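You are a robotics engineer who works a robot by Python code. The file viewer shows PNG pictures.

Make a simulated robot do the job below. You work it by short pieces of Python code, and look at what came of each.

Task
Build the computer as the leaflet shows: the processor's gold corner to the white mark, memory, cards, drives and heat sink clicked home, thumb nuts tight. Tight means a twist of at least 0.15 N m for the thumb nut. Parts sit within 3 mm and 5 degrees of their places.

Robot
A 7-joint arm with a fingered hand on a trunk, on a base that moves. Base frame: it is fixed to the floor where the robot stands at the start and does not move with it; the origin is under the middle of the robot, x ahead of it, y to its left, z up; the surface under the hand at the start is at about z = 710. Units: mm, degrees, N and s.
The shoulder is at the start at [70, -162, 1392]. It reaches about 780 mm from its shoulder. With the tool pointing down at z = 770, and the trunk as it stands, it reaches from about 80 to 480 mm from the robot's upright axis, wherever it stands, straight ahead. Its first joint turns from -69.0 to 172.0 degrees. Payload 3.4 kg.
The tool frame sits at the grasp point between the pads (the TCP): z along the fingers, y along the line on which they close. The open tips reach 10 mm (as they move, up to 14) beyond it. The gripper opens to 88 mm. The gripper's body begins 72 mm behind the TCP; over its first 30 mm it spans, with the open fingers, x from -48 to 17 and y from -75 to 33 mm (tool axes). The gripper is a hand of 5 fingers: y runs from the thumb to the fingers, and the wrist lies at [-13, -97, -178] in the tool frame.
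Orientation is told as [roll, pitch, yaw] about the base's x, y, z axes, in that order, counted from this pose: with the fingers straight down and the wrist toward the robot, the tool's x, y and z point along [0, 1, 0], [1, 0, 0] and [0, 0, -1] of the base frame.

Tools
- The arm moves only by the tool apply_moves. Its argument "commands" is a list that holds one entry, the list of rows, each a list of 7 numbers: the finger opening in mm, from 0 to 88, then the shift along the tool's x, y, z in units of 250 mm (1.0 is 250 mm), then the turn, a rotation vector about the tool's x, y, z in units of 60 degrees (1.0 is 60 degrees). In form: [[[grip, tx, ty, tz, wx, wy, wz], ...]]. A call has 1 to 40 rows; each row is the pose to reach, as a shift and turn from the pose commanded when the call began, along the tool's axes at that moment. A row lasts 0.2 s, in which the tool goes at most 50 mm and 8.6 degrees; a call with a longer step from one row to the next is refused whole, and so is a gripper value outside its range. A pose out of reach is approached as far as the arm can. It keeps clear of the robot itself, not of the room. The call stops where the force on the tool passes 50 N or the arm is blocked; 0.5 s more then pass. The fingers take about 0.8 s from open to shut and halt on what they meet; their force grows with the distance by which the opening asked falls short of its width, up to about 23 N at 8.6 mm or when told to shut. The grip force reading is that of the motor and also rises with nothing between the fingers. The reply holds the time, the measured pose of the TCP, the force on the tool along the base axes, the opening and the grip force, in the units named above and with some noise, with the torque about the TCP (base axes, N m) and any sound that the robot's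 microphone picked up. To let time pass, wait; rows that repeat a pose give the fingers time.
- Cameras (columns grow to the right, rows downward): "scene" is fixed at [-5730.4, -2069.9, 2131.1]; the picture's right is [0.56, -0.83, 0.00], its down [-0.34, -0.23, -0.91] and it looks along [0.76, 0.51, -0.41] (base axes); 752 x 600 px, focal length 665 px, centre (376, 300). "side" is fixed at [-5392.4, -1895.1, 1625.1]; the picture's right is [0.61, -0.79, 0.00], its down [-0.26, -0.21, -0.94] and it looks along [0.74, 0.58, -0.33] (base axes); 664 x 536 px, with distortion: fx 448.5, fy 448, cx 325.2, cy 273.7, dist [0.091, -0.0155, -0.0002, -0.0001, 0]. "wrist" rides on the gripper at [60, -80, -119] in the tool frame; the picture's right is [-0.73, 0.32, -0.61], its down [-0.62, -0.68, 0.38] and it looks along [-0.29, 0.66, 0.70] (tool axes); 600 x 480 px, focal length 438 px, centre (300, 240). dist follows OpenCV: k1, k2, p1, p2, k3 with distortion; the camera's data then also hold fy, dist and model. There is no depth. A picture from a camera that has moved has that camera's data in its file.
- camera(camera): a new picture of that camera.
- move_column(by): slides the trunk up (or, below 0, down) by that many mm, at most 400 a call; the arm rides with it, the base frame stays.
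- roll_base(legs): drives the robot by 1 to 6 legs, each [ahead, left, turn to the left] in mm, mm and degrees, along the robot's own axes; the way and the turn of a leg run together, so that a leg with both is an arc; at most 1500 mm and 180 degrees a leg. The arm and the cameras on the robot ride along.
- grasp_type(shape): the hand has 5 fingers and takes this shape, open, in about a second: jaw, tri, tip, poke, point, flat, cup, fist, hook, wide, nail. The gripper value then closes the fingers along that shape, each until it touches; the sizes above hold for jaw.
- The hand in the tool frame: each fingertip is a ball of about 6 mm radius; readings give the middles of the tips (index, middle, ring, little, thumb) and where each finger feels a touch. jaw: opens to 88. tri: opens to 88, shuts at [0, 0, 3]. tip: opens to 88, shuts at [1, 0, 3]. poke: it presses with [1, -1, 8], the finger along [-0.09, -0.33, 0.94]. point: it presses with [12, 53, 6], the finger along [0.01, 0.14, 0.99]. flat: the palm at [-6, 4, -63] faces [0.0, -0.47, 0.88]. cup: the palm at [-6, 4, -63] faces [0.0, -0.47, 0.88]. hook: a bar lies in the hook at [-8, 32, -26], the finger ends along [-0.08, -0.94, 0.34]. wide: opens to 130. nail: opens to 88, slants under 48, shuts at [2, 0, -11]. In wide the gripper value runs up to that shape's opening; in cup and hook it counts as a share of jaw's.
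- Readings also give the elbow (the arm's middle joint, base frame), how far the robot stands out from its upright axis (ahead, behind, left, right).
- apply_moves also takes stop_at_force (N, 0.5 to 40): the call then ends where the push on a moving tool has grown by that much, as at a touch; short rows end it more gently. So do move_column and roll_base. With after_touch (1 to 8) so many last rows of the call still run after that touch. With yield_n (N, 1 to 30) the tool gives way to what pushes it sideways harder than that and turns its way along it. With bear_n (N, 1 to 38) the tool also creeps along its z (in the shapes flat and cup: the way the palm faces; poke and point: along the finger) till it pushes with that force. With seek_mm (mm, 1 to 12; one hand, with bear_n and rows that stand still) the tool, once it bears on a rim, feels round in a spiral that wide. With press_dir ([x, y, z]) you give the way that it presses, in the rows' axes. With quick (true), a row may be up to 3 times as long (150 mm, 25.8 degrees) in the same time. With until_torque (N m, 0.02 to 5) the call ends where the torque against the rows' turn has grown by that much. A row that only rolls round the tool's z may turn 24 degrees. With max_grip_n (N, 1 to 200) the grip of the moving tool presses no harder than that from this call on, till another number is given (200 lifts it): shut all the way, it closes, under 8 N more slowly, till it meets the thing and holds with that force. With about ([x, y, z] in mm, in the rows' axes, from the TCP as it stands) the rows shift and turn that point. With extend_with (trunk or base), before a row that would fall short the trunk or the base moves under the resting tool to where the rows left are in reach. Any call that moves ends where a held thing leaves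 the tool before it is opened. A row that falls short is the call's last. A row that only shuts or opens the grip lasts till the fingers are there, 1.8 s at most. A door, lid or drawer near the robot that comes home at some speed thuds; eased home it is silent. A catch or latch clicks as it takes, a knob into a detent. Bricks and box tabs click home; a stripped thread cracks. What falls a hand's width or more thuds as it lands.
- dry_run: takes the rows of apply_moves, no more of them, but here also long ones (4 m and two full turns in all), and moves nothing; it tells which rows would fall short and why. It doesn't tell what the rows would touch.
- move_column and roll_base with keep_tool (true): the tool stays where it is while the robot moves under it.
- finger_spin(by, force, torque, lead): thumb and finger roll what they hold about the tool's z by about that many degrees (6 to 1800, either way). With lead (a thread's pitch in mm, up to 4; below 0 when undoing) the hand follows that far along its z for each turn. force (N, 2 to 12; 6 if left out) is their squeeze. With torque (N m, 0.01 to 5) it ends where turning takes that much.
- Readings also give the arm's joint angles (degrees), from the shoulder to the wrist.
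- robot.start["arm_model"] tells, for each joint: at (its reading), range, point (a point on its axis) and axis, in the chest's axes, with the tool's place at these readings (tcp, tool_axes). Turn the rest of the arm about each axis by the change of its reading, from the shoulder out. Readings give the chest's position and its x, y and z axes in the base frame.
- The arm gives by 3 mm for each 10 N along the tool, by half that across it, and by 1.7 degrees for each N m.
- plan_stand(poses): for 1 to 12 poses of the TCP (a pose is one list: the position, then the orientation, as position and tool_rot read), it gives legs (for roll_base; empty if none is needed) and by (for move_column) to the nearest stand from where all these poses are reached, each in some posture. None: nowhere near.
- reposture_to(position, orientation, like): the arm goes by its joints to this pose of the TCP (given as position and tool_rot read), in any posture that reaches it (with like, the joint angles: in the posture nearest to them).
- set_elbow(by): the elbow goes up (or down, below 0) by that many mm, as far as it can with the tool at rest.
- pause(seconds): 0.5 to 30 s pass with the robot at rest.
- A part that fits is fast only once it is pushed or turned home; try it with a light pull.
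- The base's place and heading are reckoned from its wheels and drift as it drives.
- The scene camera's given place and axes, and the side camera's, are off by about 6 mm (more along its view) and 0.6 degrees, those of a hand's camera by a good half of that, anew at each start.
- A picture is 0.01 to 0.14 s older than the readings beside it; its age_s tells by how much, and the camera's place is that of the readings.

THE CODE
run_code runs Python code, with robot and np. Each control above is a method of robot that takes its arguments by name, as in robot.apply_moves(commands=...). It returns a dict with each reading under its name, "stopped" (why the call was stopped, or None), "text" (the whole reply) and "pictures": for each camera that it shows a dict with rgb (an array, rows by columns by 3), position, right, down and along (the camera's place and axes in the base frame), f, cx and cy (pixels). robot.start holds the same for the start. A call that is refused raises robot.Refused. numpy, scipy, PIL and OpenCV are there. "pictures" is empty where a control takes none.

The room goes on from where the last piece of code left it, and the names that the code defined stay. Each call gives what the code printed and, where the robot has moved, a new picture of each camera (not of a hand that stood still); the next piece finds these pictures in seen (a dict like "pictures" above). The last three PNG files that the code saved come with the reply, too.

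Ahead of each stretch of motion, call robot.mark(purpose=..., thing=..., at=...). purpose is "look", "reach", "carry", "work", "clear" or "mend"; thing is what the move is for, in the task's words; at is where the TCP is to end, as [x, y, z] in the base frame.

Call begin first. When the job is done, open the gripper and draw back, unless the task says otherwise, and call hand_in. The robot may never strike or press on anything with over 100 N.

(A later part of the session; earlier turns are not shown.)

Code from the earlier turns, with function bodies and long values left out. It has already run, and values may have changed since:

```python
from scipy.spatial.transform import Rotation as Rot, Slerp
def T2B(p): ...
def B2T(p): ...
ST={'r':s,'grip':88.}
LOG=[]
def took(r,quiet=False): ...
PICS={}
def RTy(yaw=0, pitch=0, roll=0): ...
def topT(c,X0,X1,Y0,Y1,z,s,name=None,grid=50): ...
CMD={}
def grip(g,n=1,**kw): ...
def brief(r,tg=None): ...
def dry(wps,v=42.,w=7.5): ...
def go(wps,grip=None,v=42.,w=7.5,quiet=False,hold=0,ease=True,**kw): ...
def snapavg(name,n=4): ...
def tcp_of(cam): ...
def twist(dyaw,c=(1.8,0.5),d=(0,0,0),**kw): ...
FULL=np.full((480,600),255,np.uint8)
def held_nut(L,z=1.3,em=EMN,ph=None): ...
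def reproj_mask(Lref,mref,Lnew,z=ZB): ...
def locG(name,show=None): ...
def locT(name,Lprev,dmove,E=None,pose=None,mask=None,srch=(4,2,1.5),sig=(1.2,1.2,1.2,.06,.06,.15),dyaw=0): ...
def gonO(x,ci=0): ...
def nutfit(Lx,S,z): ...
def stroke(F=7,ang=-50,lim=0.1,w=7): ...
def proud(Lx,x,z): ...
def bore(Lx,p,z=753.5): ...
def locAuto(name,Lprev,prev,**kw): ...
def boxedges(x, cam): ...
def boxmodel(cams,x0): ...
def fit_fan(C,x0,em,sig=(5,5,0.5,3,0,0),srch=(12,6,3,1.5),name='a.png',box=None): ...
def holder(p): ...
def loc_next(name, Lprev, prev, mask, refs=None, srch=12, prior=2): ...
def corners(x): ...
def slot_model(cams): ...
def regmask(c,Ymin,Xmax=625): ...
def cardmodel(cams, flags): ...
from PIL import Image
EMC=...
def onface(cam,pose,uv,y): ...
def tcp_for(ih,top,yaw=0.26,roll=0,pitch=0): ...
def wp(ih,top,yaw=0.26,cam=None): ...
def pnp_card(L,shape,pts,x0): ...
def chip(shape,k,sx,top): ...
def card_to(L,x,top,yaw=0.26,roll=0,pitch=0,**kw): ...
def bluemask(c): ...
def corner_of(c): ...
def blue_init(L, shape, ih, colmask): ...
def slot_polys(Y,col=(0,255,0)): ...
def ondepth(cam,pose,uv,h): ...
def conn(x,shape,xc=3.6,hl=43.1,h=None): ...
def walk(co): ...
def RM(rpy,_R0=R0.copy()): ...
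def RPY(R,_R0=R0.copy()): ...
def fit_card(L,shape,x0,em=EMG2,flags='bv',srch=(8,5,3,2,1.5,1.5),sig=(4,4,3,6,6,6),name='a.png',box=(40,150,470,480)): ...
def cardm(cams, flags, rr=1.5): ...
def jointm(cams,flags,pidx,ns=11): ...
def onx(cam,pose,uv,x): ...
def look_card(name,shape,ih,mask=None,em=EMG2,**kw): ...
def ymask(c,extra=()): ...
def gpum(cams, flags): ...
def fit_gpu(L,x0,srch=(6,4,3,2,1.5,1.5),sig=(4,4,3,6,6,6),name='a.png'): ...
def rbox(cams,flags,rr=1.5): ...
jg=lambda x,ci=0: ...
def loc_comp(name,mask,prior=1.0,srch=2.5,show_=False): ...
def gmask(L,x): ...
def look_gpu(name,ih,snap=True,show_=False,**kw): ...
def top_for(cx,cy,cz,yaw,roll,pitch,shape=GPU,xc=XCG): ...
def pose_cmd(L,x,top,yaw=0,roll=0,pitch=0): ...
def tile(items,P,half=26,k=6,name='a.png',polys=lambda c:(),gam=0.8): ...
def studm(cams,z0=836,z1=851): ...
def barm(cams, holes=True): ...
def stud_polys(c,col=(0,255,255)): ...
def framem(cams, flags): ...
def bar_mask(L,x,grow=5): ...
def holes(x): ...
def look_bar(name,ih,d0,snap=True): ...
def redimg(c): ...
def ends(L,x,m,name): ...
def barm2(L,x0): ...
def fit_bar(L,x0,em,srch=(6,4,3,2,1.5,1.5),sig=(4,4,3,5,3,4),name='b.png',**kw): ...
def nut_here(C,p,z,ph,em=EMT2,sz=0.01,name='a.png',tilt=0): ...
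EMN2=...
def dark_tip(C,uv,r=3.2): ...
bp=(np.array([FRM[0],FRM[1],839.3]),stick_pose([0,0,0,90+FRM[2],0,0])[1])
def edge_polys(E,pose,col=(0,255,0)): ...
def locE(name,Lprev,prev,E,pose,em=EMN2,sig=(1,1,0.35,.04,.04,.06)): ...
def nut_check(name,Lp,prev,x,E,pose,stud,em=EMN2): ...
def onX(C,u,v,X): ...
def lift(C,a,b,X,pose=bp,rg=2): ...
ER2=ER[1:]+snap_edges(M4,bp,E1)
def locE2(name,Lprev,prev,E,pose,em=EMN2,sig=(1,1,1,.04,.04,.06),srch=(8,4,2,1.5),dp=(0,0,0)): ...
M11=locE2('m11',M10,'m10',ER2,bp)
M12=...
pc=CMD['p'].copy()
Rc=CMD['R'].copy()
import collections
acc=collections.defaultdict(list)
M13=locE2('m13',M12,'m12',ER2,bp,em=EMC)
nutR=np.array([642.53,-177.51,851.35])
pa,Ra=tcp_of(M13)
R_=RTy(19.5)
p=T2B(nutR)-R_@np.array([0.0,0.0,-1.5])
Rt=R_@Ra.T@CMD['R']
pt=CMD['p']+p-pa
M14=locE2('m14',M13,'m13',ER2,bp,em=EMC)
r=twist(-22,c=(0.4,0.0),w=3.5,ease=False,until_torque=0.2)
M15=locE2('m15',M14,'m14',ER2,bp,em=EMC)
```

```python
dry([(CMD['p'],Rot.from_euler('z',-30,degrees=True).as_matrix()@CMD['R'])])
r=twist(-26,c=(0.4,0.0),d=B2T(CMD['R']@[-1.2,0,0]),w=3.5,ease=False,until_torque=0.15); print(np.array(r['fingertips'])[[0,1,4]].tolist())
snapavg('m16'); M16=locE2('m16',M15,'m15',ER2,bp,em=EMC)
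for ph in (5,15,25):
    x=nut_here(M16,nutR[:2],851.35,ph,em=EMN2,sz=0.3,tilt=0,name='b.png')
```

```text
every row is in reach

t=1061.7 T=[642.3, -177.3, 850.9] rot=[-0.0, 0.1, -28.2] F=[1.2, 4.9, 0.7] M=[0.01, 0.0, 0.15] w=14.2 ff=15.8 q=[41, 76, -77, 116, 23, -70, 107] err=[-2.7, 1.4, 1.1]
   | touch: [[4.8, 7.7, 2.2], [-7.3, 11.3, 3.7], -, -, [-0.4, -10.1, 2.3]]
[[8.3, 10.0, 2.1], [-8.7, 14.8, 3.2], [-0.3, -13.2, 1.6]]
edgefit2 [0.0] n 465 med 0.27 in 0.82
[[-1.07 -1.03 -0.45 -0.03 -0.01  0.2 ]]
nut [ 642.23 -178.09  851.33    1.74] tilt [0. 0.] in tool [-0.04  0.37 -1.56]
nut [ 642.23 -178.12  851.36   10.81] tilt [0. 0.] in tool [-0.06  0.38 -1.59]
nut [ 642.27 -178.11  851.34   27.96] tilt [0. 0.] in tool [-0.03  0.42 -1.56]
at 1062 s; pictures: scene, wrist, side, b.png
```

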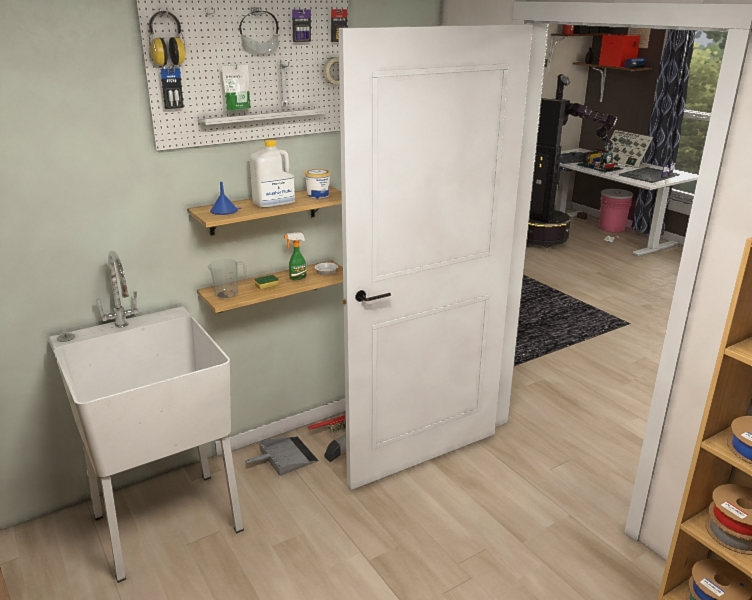

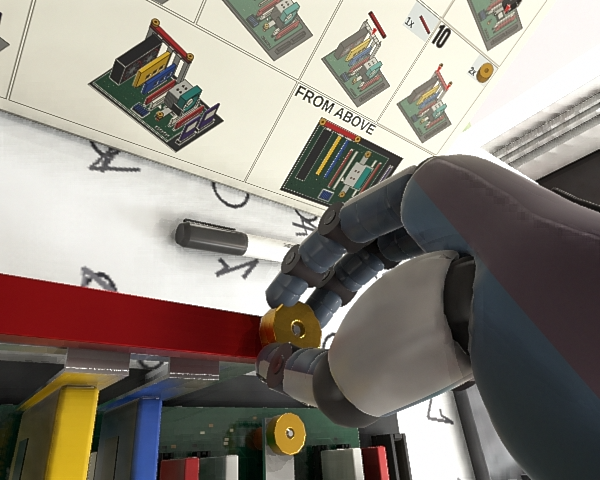

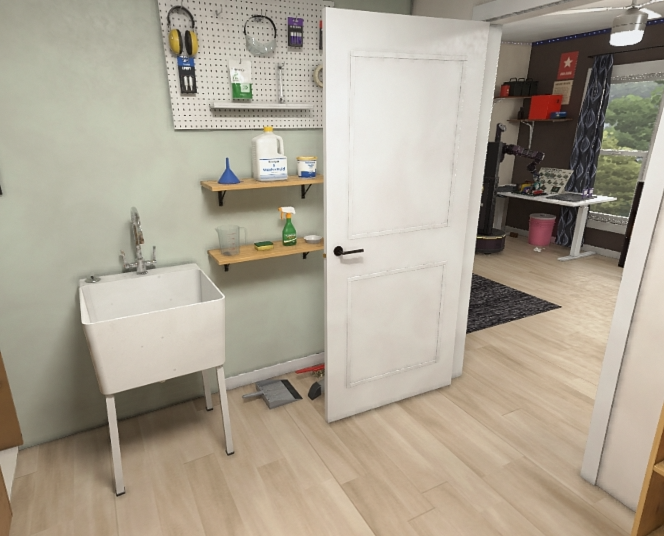

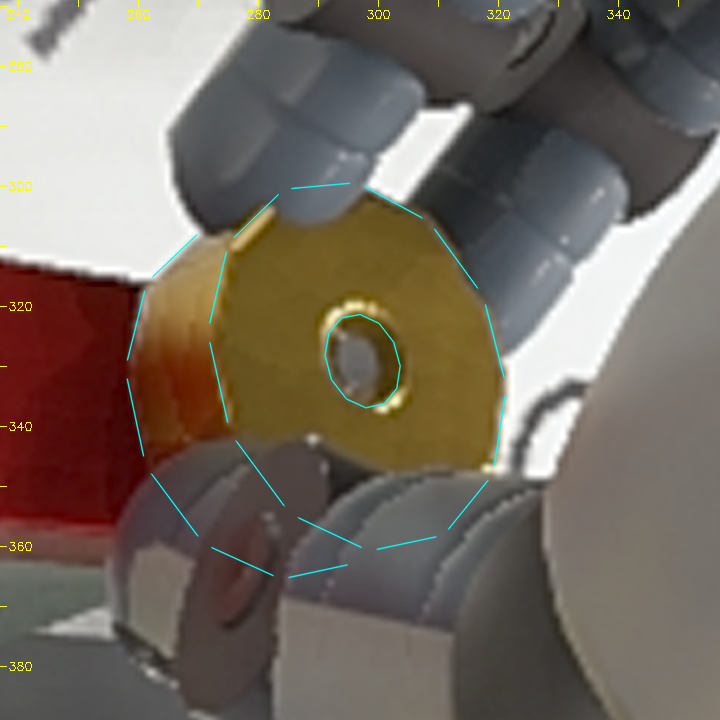

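```python
rr=dry([(CMD['p'],Rot.from_euler('z',-11,degrees=True).as_matrix()@CMD['R'])])
if 'every row' in rr['text']:
    r=twist(-11,c=(0.0,0.3),d=B2T(CMD['R']@[0.5,0,0.3]),w=3,ease=False,until_torque=0.08,max_grip_n=19); print(np.array(r['fingertips'])[[0,1,4]].tolist())
    snapavg('m17'); M17=locE2('m17',M16,'m16',ER2,bp,em=EMC)
    for ph in (5,15,25):
        x=nut_here(M17,nutR[:2],851.35,ph,em=EMN2,sz=0.3,tilt=0,name='b.png')
```

```text
every row is in reach

t=1062.9 T=[642.4, -177.4, 851.1] rot=[-0.3, 0.1, -39.0] F=[0.7, 2.5, -0.2] M=[0.02, -0.05, 0.16] w=12.6 ff=18.8 q=[45, 73, -80, 115, 26, -79, 115] err=[-2.9, 0.7, 1.6]
   | touch: [[5.9, 8.8, 2.6], [-8.4, 10.1, 4.0], -, -, [-1.0, -8.5, 2.0]]
[[9.4, 9.3, 2.2], [-9.3, 12.9, 3.3], [-1.7, -13.3, 2.8]]
edgefit2 [0.0] n 440 med 0.25 in 0.86
[[ 0.7  -3.05  0.63 -0.01  0.02 -0.09]]
nut [ 642.72 -180.04  851.35    3.01] tilt [0. 0.] in tool [ 0.57  0.33 -1.21]
nut [ 642.79 -179.96  851.39   23.3 ] tilt [0. 0.] in tool [ 0.67  0.34 -1.26]
nut [ 642.68 -180.    851.38   29.67] tilt [0. 0.] in tool [ 0.57  0.28 -1.25]
at 1063 s; pictures: scene, wrist, side, b.png
```

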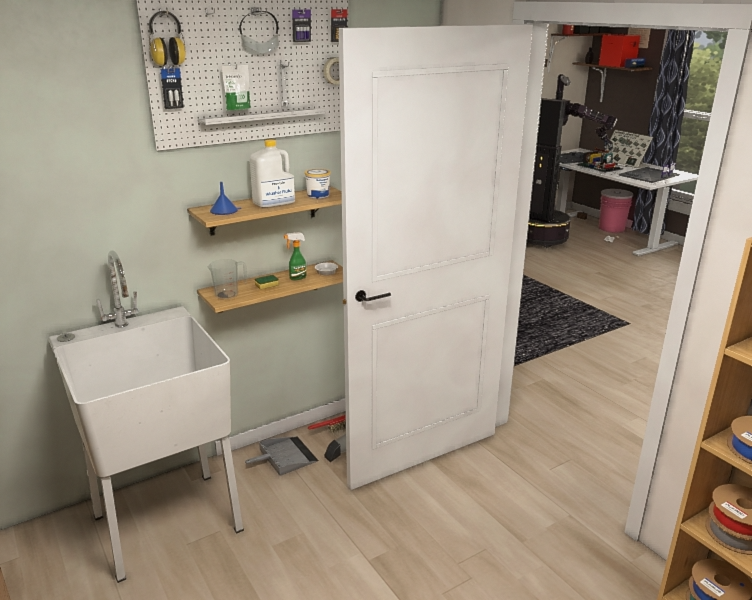

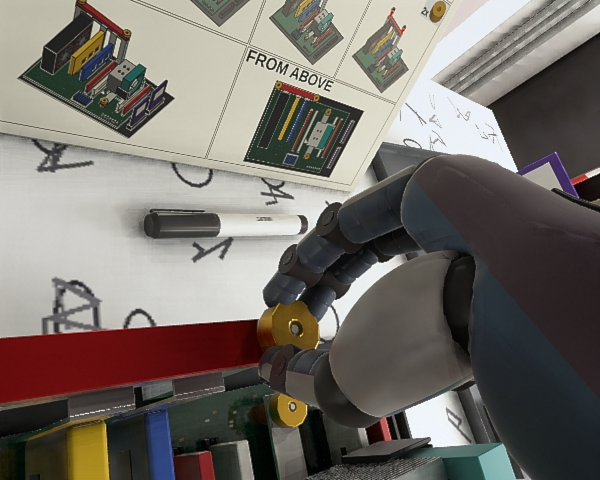

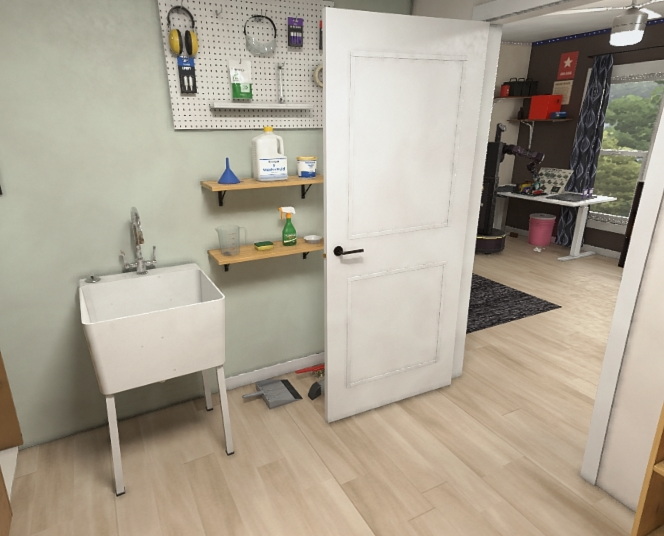

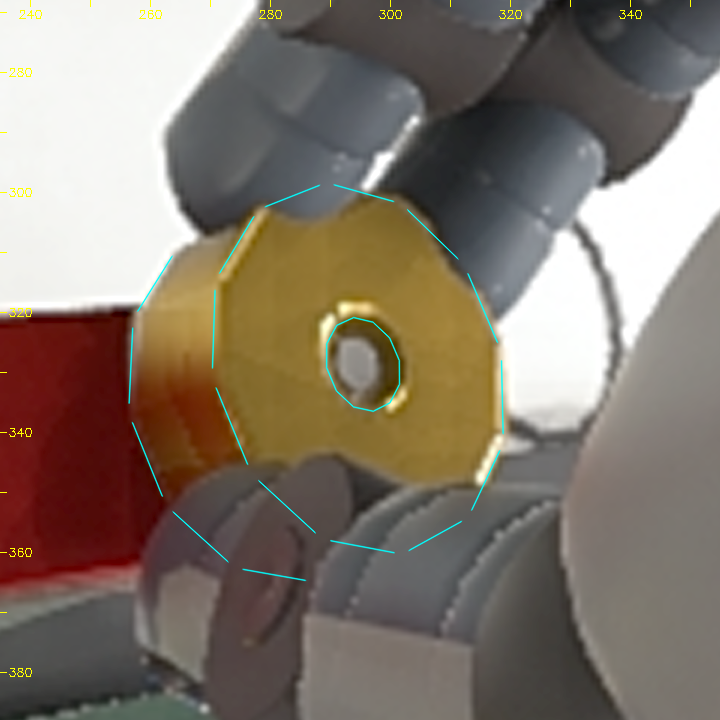

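```python
pc=CMD['p'].copy(); Rc=CMD['R'].copy()
go([(pc,Rc,30)],hold=1,quiet=True,max_grip_n=200)
p14,R14=PICS['m14']['cp'],PICS['m14']['cR']
Rt=Rot.from_euler('z',-6.5,degrees=True).as_matrix()@R14
r=go([(p14+T2B([0,0.3,-0.6]),Rt,30)],w=7,hold=1)
snapavg('m18'); M18=locE2('m18',M14,'m14',ER2,bp,em=EMC)
for ph in (5,15,25):
    x=nut_here(M18,nutR[:2],851.35,ph,em=EMN2,sz=0.3,tilt=0,name='b.png')
```

```text
t=1066.5 T=[641.6, -177.8, 849.9] rot=[0.1, -0.1, 13.2] F=[-0.0, -0.4, -0.3] M=[0.01, 0.01, 0.01] w=32.2 ff=0.0 q=[43, 84, -83, 111, 25, -32, 71] err=[-3.8, -0.6, 0.6]
edgefit2 [0.0] n 486 med 0.25 in 0.94
[[ 0.36 -0.83 -0.23 -0.02  0.01 -0.  ]]
nut [ 642.34 -177.43  851.44    0.25] tilt [0. 0.] in tool [ 0.26 -0.17 -1.87]
nut [ 642.45 -177.33  851.43   16.13] tilt [0. 0.] in tool [ 0.33 -0.05 -1.86]
nut [ 642.3  -177.44  851.42   25.25] tilt [0. 0.] in tool [ 0.25 -0.22 -1.85]
at 1067 s; pictures: scene, wrist, side, b.png
```

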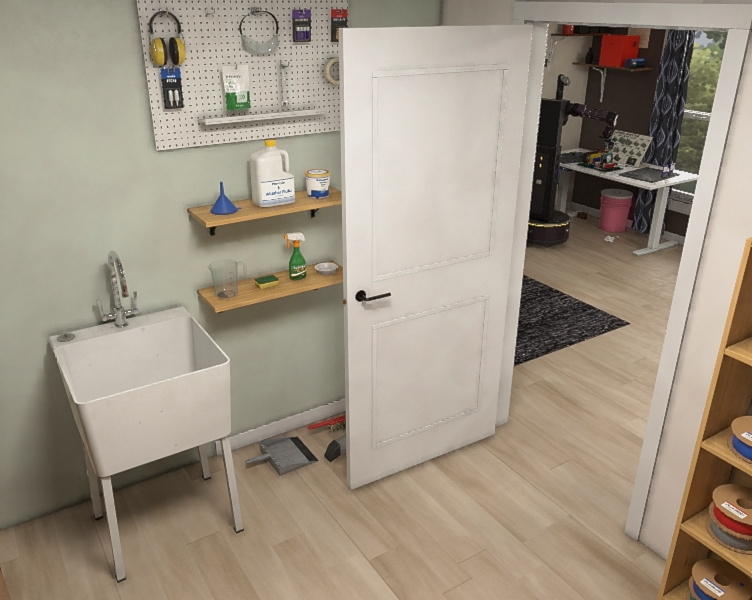

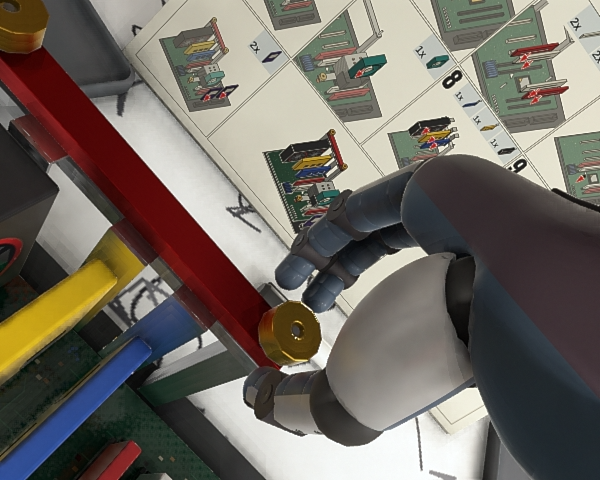

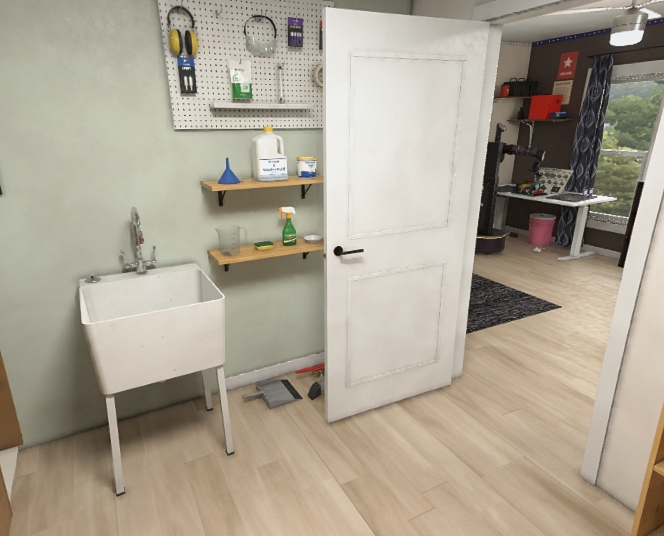

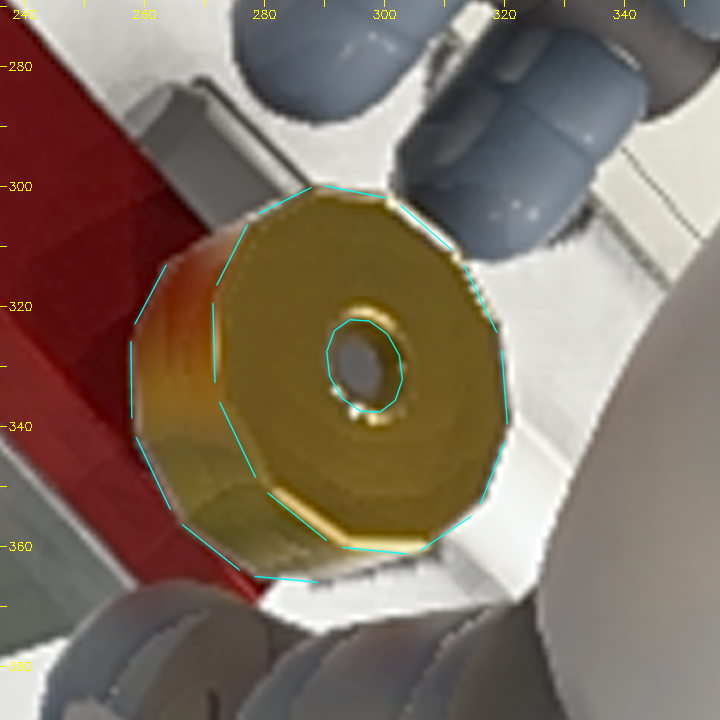

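```python
r=grip(0,n=2,max_grip_n=22); print(np.array(r['fingertips'])[[0,1,4]].tolist())
r=twist(-42,c=(0.3,0.0),d=B2T(CMD['R']@[-1.2,0,0]),w=5,ease=False,until_torque=0.21); print(np.array(r['fingertips'])[[0,1,4]].tolist())
snapavg('m19'); M19=locE2('m19',M18,'m18',ER2,bp,em=EMC)
for ph in (5,15,25):
    x=nut_here(M19,nutR[:2],851.35,ph,em=EMN2,sz=0.3,tilt=0,name='b.png')
```

```text
t=1068.0 T=[641.3, -177.6, 849.4] rot=[0.2, -0.1, 13.1] F=[-0.2, 1.4, 0.7] M=[0.03, 0.01, -0.01] w=13.1 ff=15.4 q=[43, 84, -83, 111, 25, -32, 71]
   | mean force: [0.33, 0.04, -0.03]
   | touch: [[6.4, 8.3, 3.9], [-6.5, 10.4, 3.4], -, -, [0.0, -10.0, 1.0]]
[[7.9, 9.8, 3.1], [-8.5, 12.8, 2.4], [-1.1, -13.5, 2.6]]
t=1070.3 T=[647.9, -174.0, 851.6] rot=[0.3, -0.0, -28.7] F=[12.3, 7.6, 0.9] M=[-0.03, -0.01, 0.11] w=7.7 ff=22.1 q=[44, 76, -81, 116, 23, -70, 108] err=[2.4, 4.4, 2.4]
   | touch: [-, [-7.2, 8.5, 3.4], -, -, -]
[[6.4, 6.5, 2.9], [-6.6, 11.0, 2.6], [8.3, 2.5, -2.5]]
edgefit2 [0.0] n 429 med 0.25 in 0.96
[[-1.87 -1.06 -0.24 -0.01  0.01  0.04]]
nut [ 642.91 -177.22  851.31    0.55] tilt [0. 0.] in tool [-3.63 -1.54 -1.85]
nut [ 642.46 -177.25  851.35   18.05] tilt [0. 0.] in tool [-3.88 -1.93 -1.89]
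nut [ 642.61 -177.21  851.33   22.68] tilt [0. 0.] in tool [-3.78 -1.81 -1.87]
at 1070 s; pictures: scene, wrist, side, b.png
```

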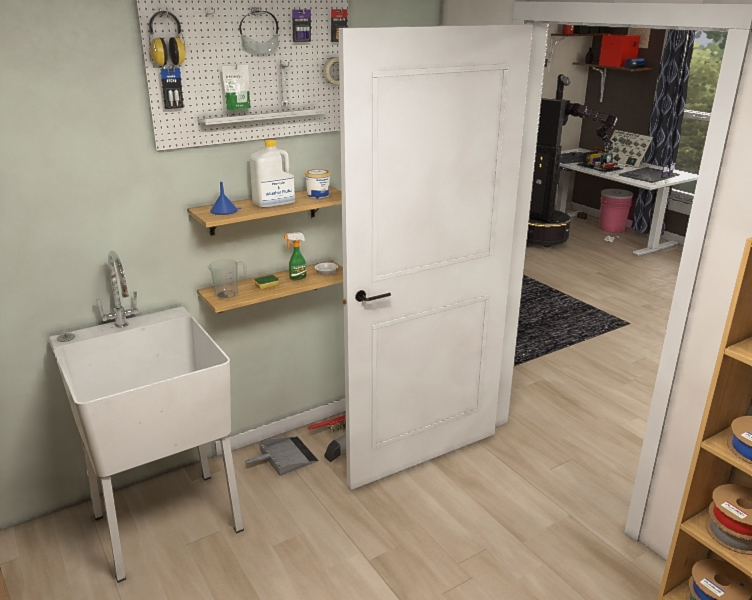

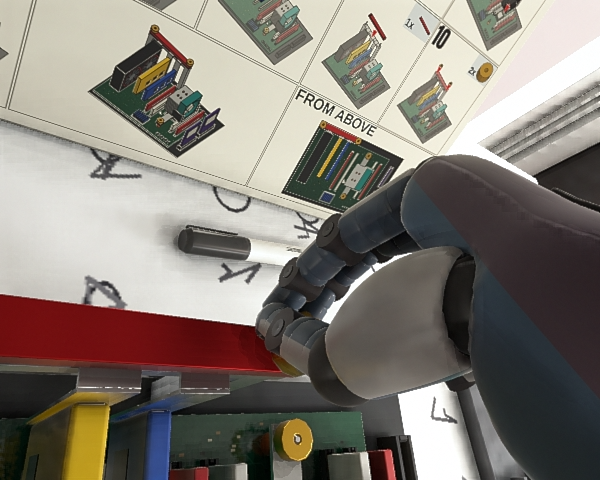

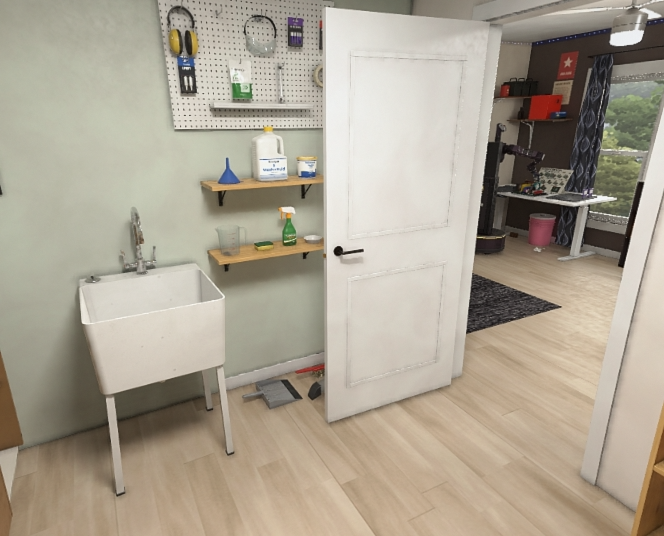

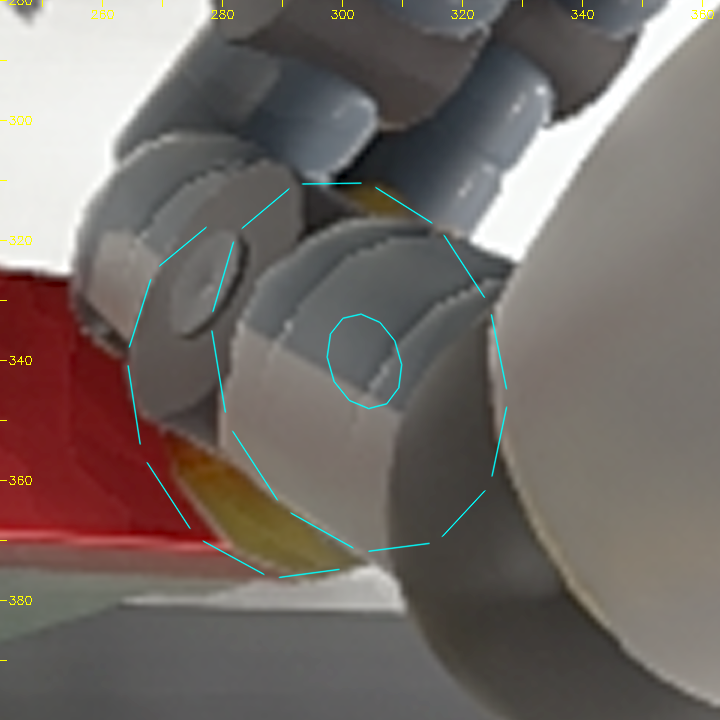

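```python
robot.mark(purpose='mend',thing='thumb nut',at=[float(v) for v in CMD['p']+T2B([0,0,15])])
pc=CMD['p'].copy(); Rc=CMD['R'].copy()
p18,R18=PICS['m18']['cp'],PICS['m18']['cR']
r=go([(pc+T2B([7,4,4]),Rc,0),(pc+T2B([6,3,15]),Rc,2),(p18+T2B([0,0,15]),Rot.from_euler('z',-13,degrees=True).as_matrix()@R18,32)],v=7,w=7,hold=1,max_grip_n=200)
snapavg('m20'); M20=locE2('m20',M18,'m18',ER2,bp,em=EMC)
def phase(C,p,z,em=EMN2,name='b.png'):
    for ph in (0,10,20): x=nut_here(C,p,z,ph,em=em,sz=0.3,tilt=0,name=name)
    return x
x=phase(M20,nutR[:2],851.35)
Image.fromarray(np.hstack([topT(Lx,627,658,-193,-162,851.35,12,grid=0) for Lx in (M11,M13,M18,M20)])).save('a.png')
```

```text
t=1073.0 T=[643.4, -177.3, 864.8] rot=[-0.1, 0.2, 0.4] F=[0.4, 0.8, 0.2] M=[0.01, 0.03, -0.01] w=31.9 ff=0.1 q=[44, 84, -81, 116, 24, -45, 83] err=[-2.0, -0.1, 0.5]
edgefit2 [0.0] n 457 med 0.02 in 0.98
[[-0.34 -0.3   0.32 -0.    0.01 -0.03]]
nut [ 642.34 -177.53  851.48    0.03] tilt [0. 0.] in tool [-0.33 -0.79 13.06]
nut [ 642.36 -177.55  851.46    4.27] tilt [0. 0.] in tool [-0.36 -0.77 13.07]
nut [ 642.35 -177.51  851.47   25.73] tilt [0. 0.] in tool [-0.32 -0.78 13.06]
at 1073 s; pictures: scene, wrist, side, b.png, a.png
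```

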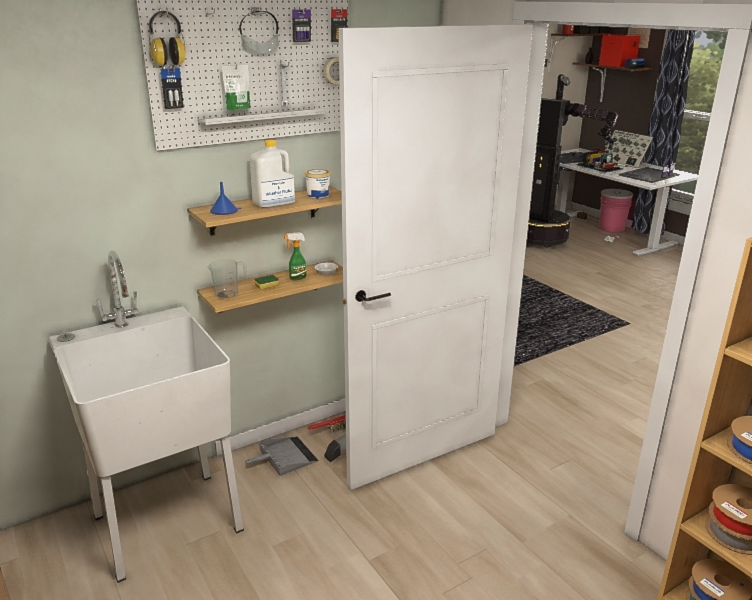

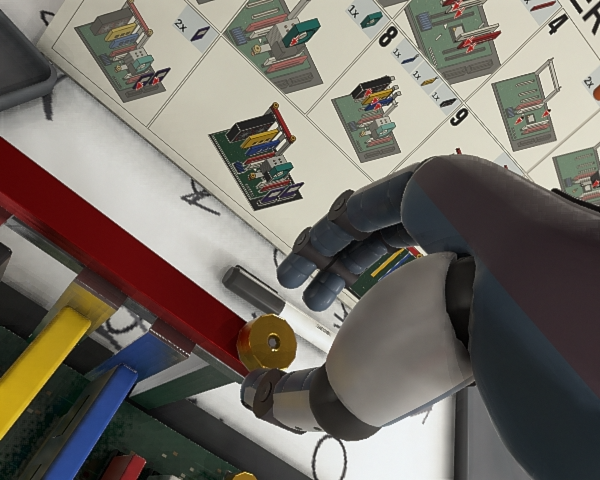

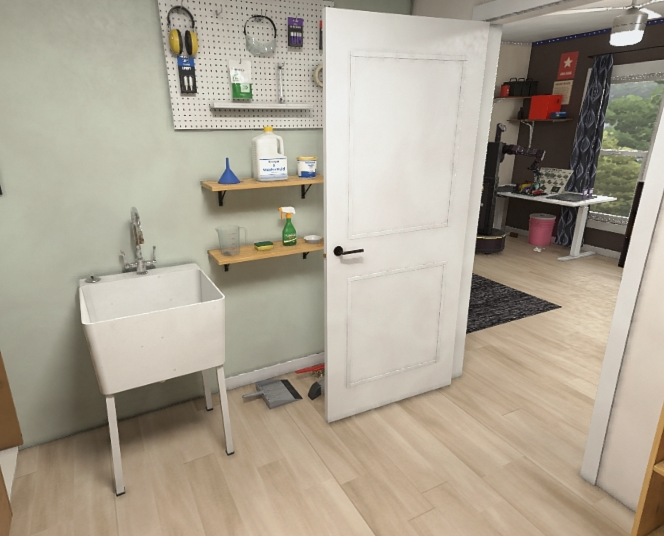

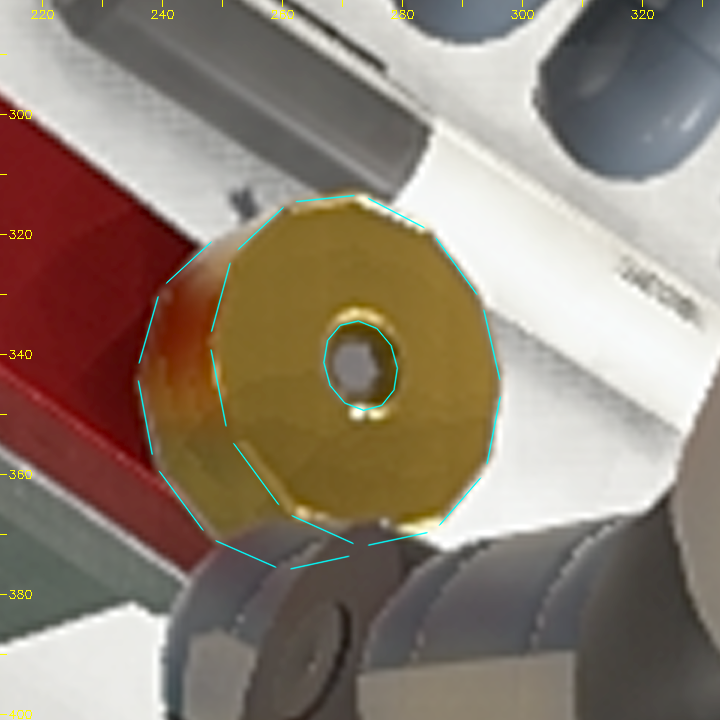

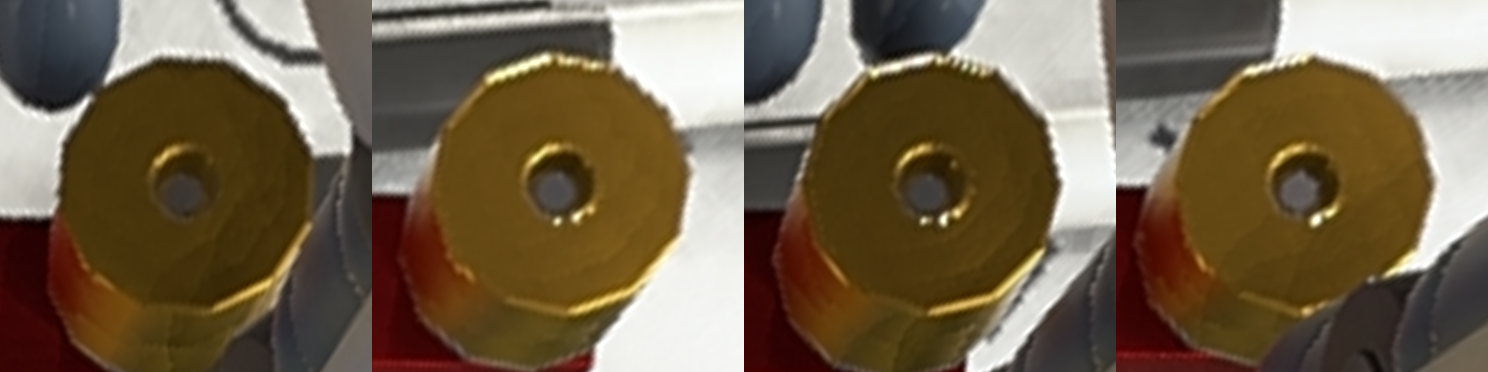

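```python
r=robot.grasp_type(shape='tip'); took(r,True); ST['grip']=88.
nutR=np.array([642.35,-177.5,851.45])
pa,Ra=tcp_of(M20); R_=RTy(12.5); p=T2B(nutR)-R_@np.array([1.6,-0.8,-1.6])
robot.mark(purpose='work',thing='thumb nut',at=[float(v) for v in p])
Rt=R_@Ra.T@CMD['R']; pt=CMD['p']+p-pa+T2B([1.0,0.4,0])
r=go([(pt+[0,0,12],Rt,36),(pt,Rt,30)],v=6,w=4,hold=1,stop_at_force=4)
snapavg('m21'); M21=locE2('m21',M20,'m20',ER2,bp,em=EMC)
x=phase(M21,nutR[:2],851.45)
```

```text
t=1076.3 T=[642.7, -179.5, 851.7] rot=[0.1, -0.2, 12.6] F=[-0.7, 0.2, 0.7] M=[0.0, 0.02, -0.02] w=30.4 ff=0.1 q=[43, 85, -82, 111, 25, -32, 71] err=[-3.9, -1.0, 2.1]
edgefit2 [0.0] n 490 med 0.25 in 0.96
[[ 0.91  1.29 -0.14 -0.01  0.01  0.03]]
nut [ 642.27 -177.42  851.53   -1.08] tilt [0. 0.] in tool [ 1.41 -1.3  -0.9 ]
nut [ 642.28 -177.41  851.53    2.29] tilt [0. 0.] in tool [ 1.42 -1.3  -0.9 ]
nut [ 642.27 -177.39  851.54   24.91] tilt [0. 0.] in tool [ 1.43 -1.3  -0.91]
at 1076 s; pictures: scene, wrist, side, b.png
```

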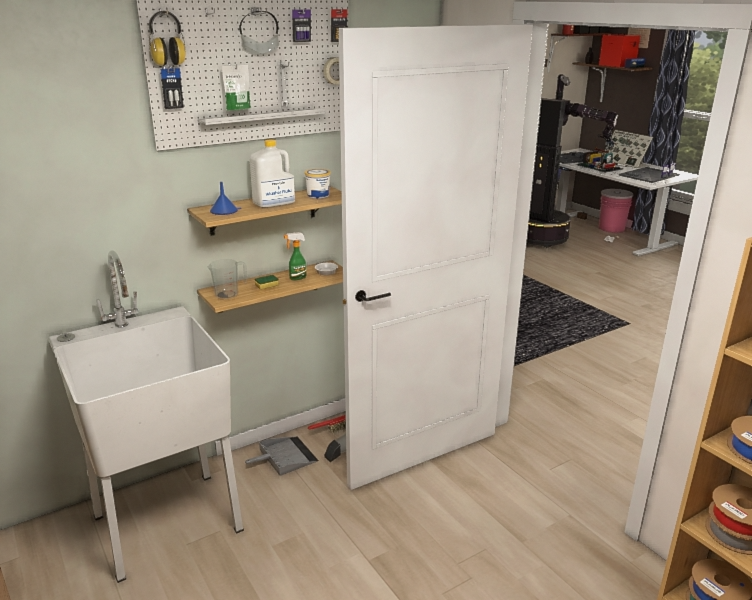

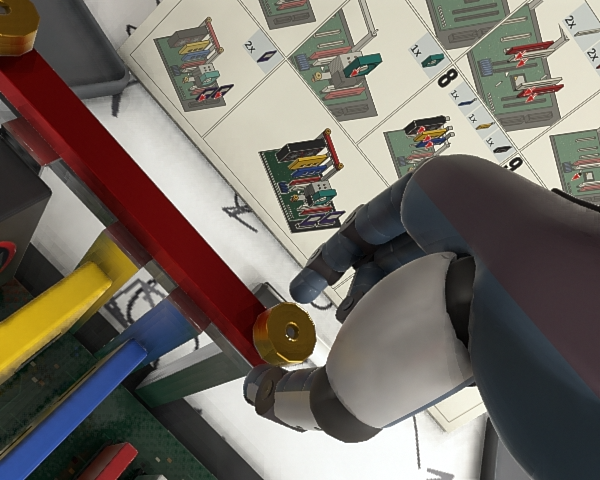

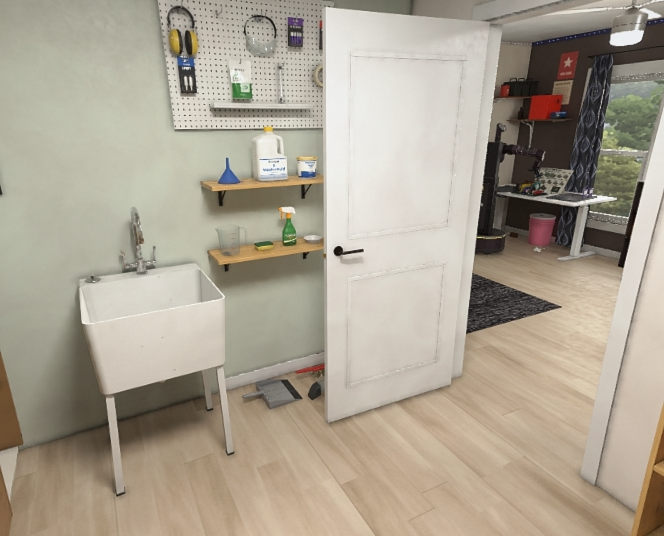

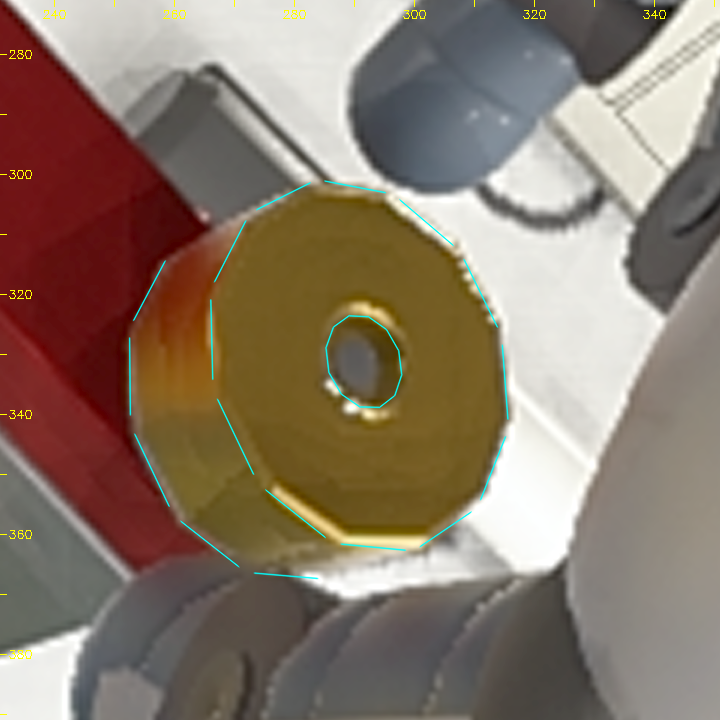

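```python
r=grip(0,max_grip_n=20); print(np.array(r['fingertips'])[[0,4]].tolist())
r=twist(-40,c=(1.4,-1.3),d=B2T(CMD['R']@[-0.8,0,0.4]),w=5,ease=False,until_torque=0.19); print(np.array(r['fingertips'])[[0,4]].tolist())
snapavg('m22'); M22=locE2('m22',M21,'m21',ER2,bp,em=EMC)
x=phase(M22,nutR[:2],851.45)
```

```text
t=1077.8 T=[642.7, -179.2, 851.4] rot=[0.1, -0.2, 12.6] F=[0.3, -0.5, -0.6] M=[-0.0, -0.04, -0.01] w=16.2 ff=19.7 q=[43, 84, -82, 111, 25, -32, 71]
   | mean force: [0.06, -0.02, 0.11]
   | touch: [[1.0, 9.2, 3.0], -, -, -, [0.0, -10.7, 1.6]]
[[1.5, 11.3, 3.0], [-1.3, -14.8, 2.1]]
t=1079.8 T=[644.1, -176.7, 851.4] rot=[0.6, -0.3, -9.8] F=[3.0, 6.4, 0.2] M=[-0.05, -0.03, 0.07] w=13.9 ff=19.8 q=[40, 81, -79, 115, 20, -53, 94] err=[0.0, 0.0, 0.0]
   | touch: [[0.7, 8.9, 3.6], -, -, -, [0.5, -10.8, 2.3]]
   | stopped in row 6: the torque grew by the amount asked; the commanded pose is now the measured one
[[1.9, 10.8, 3.3], [2.6, -13.1, 1.6]]
edgefit2 [0.0] n 372 med 0.25 in 0.97
[[-0.41  0.52 -0.73 -0.    0.01  0.  ]]
nut [ 642.64 -177.46  851.47    1.08] tilt [0. 0.] in tool [-2.58 -1.08 -1.68]
nut [ 642.48 -177.58  851.46   11.74] tilt [0. 0.] in tool [-2.72 -1.22 -1.67]
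nut [ 641.15 -175.4   851.41   24.39] tilt [0. 0.] in tool [-0.81 -2.92 -1.62]
at 1080 s; pictures: scene, wrist, side, b.png
```

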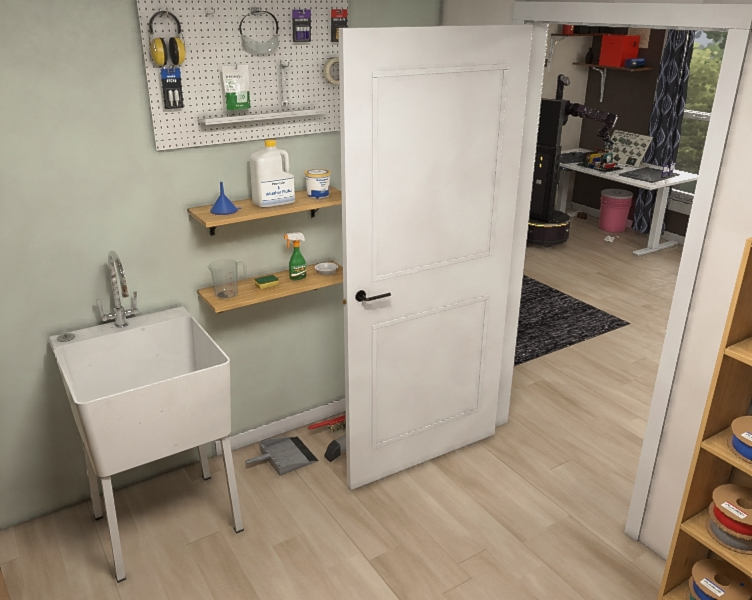

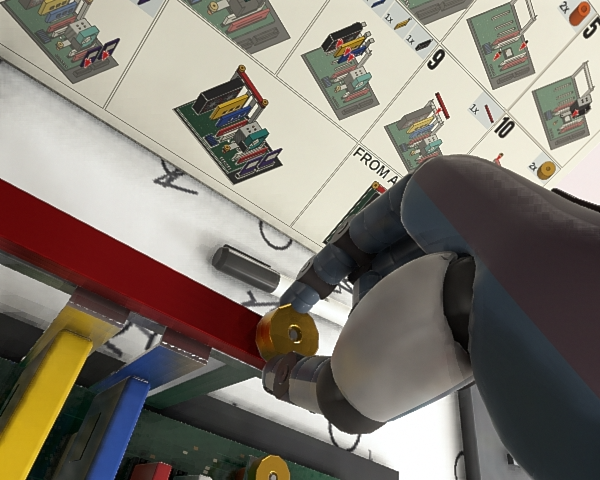

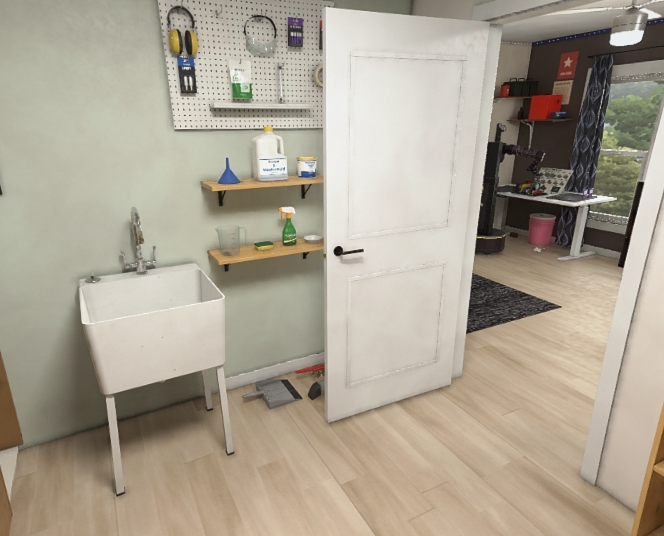

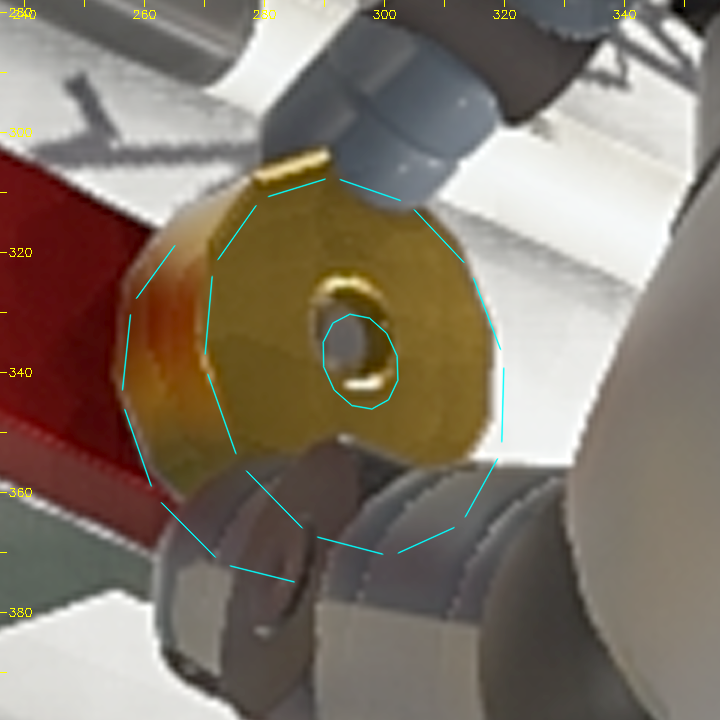

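```python
r=robot.pause(seconds=0.5); took(r,True); brief(r); print(np.array(r['fingertips'])[[0,4]].tolist())
snapavg('m23'); M23=locE2('m23',M21,'m21',ER2,bp,em=EMC)
pa,Ra=tcp_of(M23); o_=B2T(pa+Ra@[0.2,-1.4,-1.5]); print(o_)
x=phase(M23,o_[:2],o_[2])
Image.fromarray(np.hstack([topT(M21,627,658,-193,-162,851.45,14,grid=0),topT(M23,x[0]-15.35,x[0]+15.65,x[1]-15.5,x[1]+15.5,x[2],14,grid=0)])).save('a.png')
```

```text
t=1080.3 T=[648.9, -177.7, 851.4] rot=[0.6, -0.4, -10.0] F=[13.2, 2.8, -2.1] M=[-0.01, -0.02, -0.01] w=11.5 ff=20.0 q=[41, 80, -79, 115, 20, -54, 94]
   | mean force: [12.05, -0.76, -1.23]
   | touch: [[1.5, 5.9, -1.6], -, -, -, -]
[[1.1, 6.0, 2.0], [8.9, 8.7, -7.0]]
edgefit2 [0.0] n 470 med 0.23 in 0.99
[[-0.47 -0.48 -0.08  0.01  0.   -0.04]]
[ 647.83059075 -176.75385106  852.33379247]
nut [ 647.28 -176.55  852.3    -1.96] tilt [0. 0.] in tool [ 0.3  -1.98 -1.47]
nut [ 647.37 -175.74  852.31    9.89] tilt [0. 0.] in tool [ 1.12 -2.04 -1.47]
nut [ 647.45 -176.48  852.33   25.93] tilt [0. 0.] in tool [ 0.4  -1.82 -1.5 ]
at 1083 s; pictures: scene, wrist, side, b.png, a.png
```

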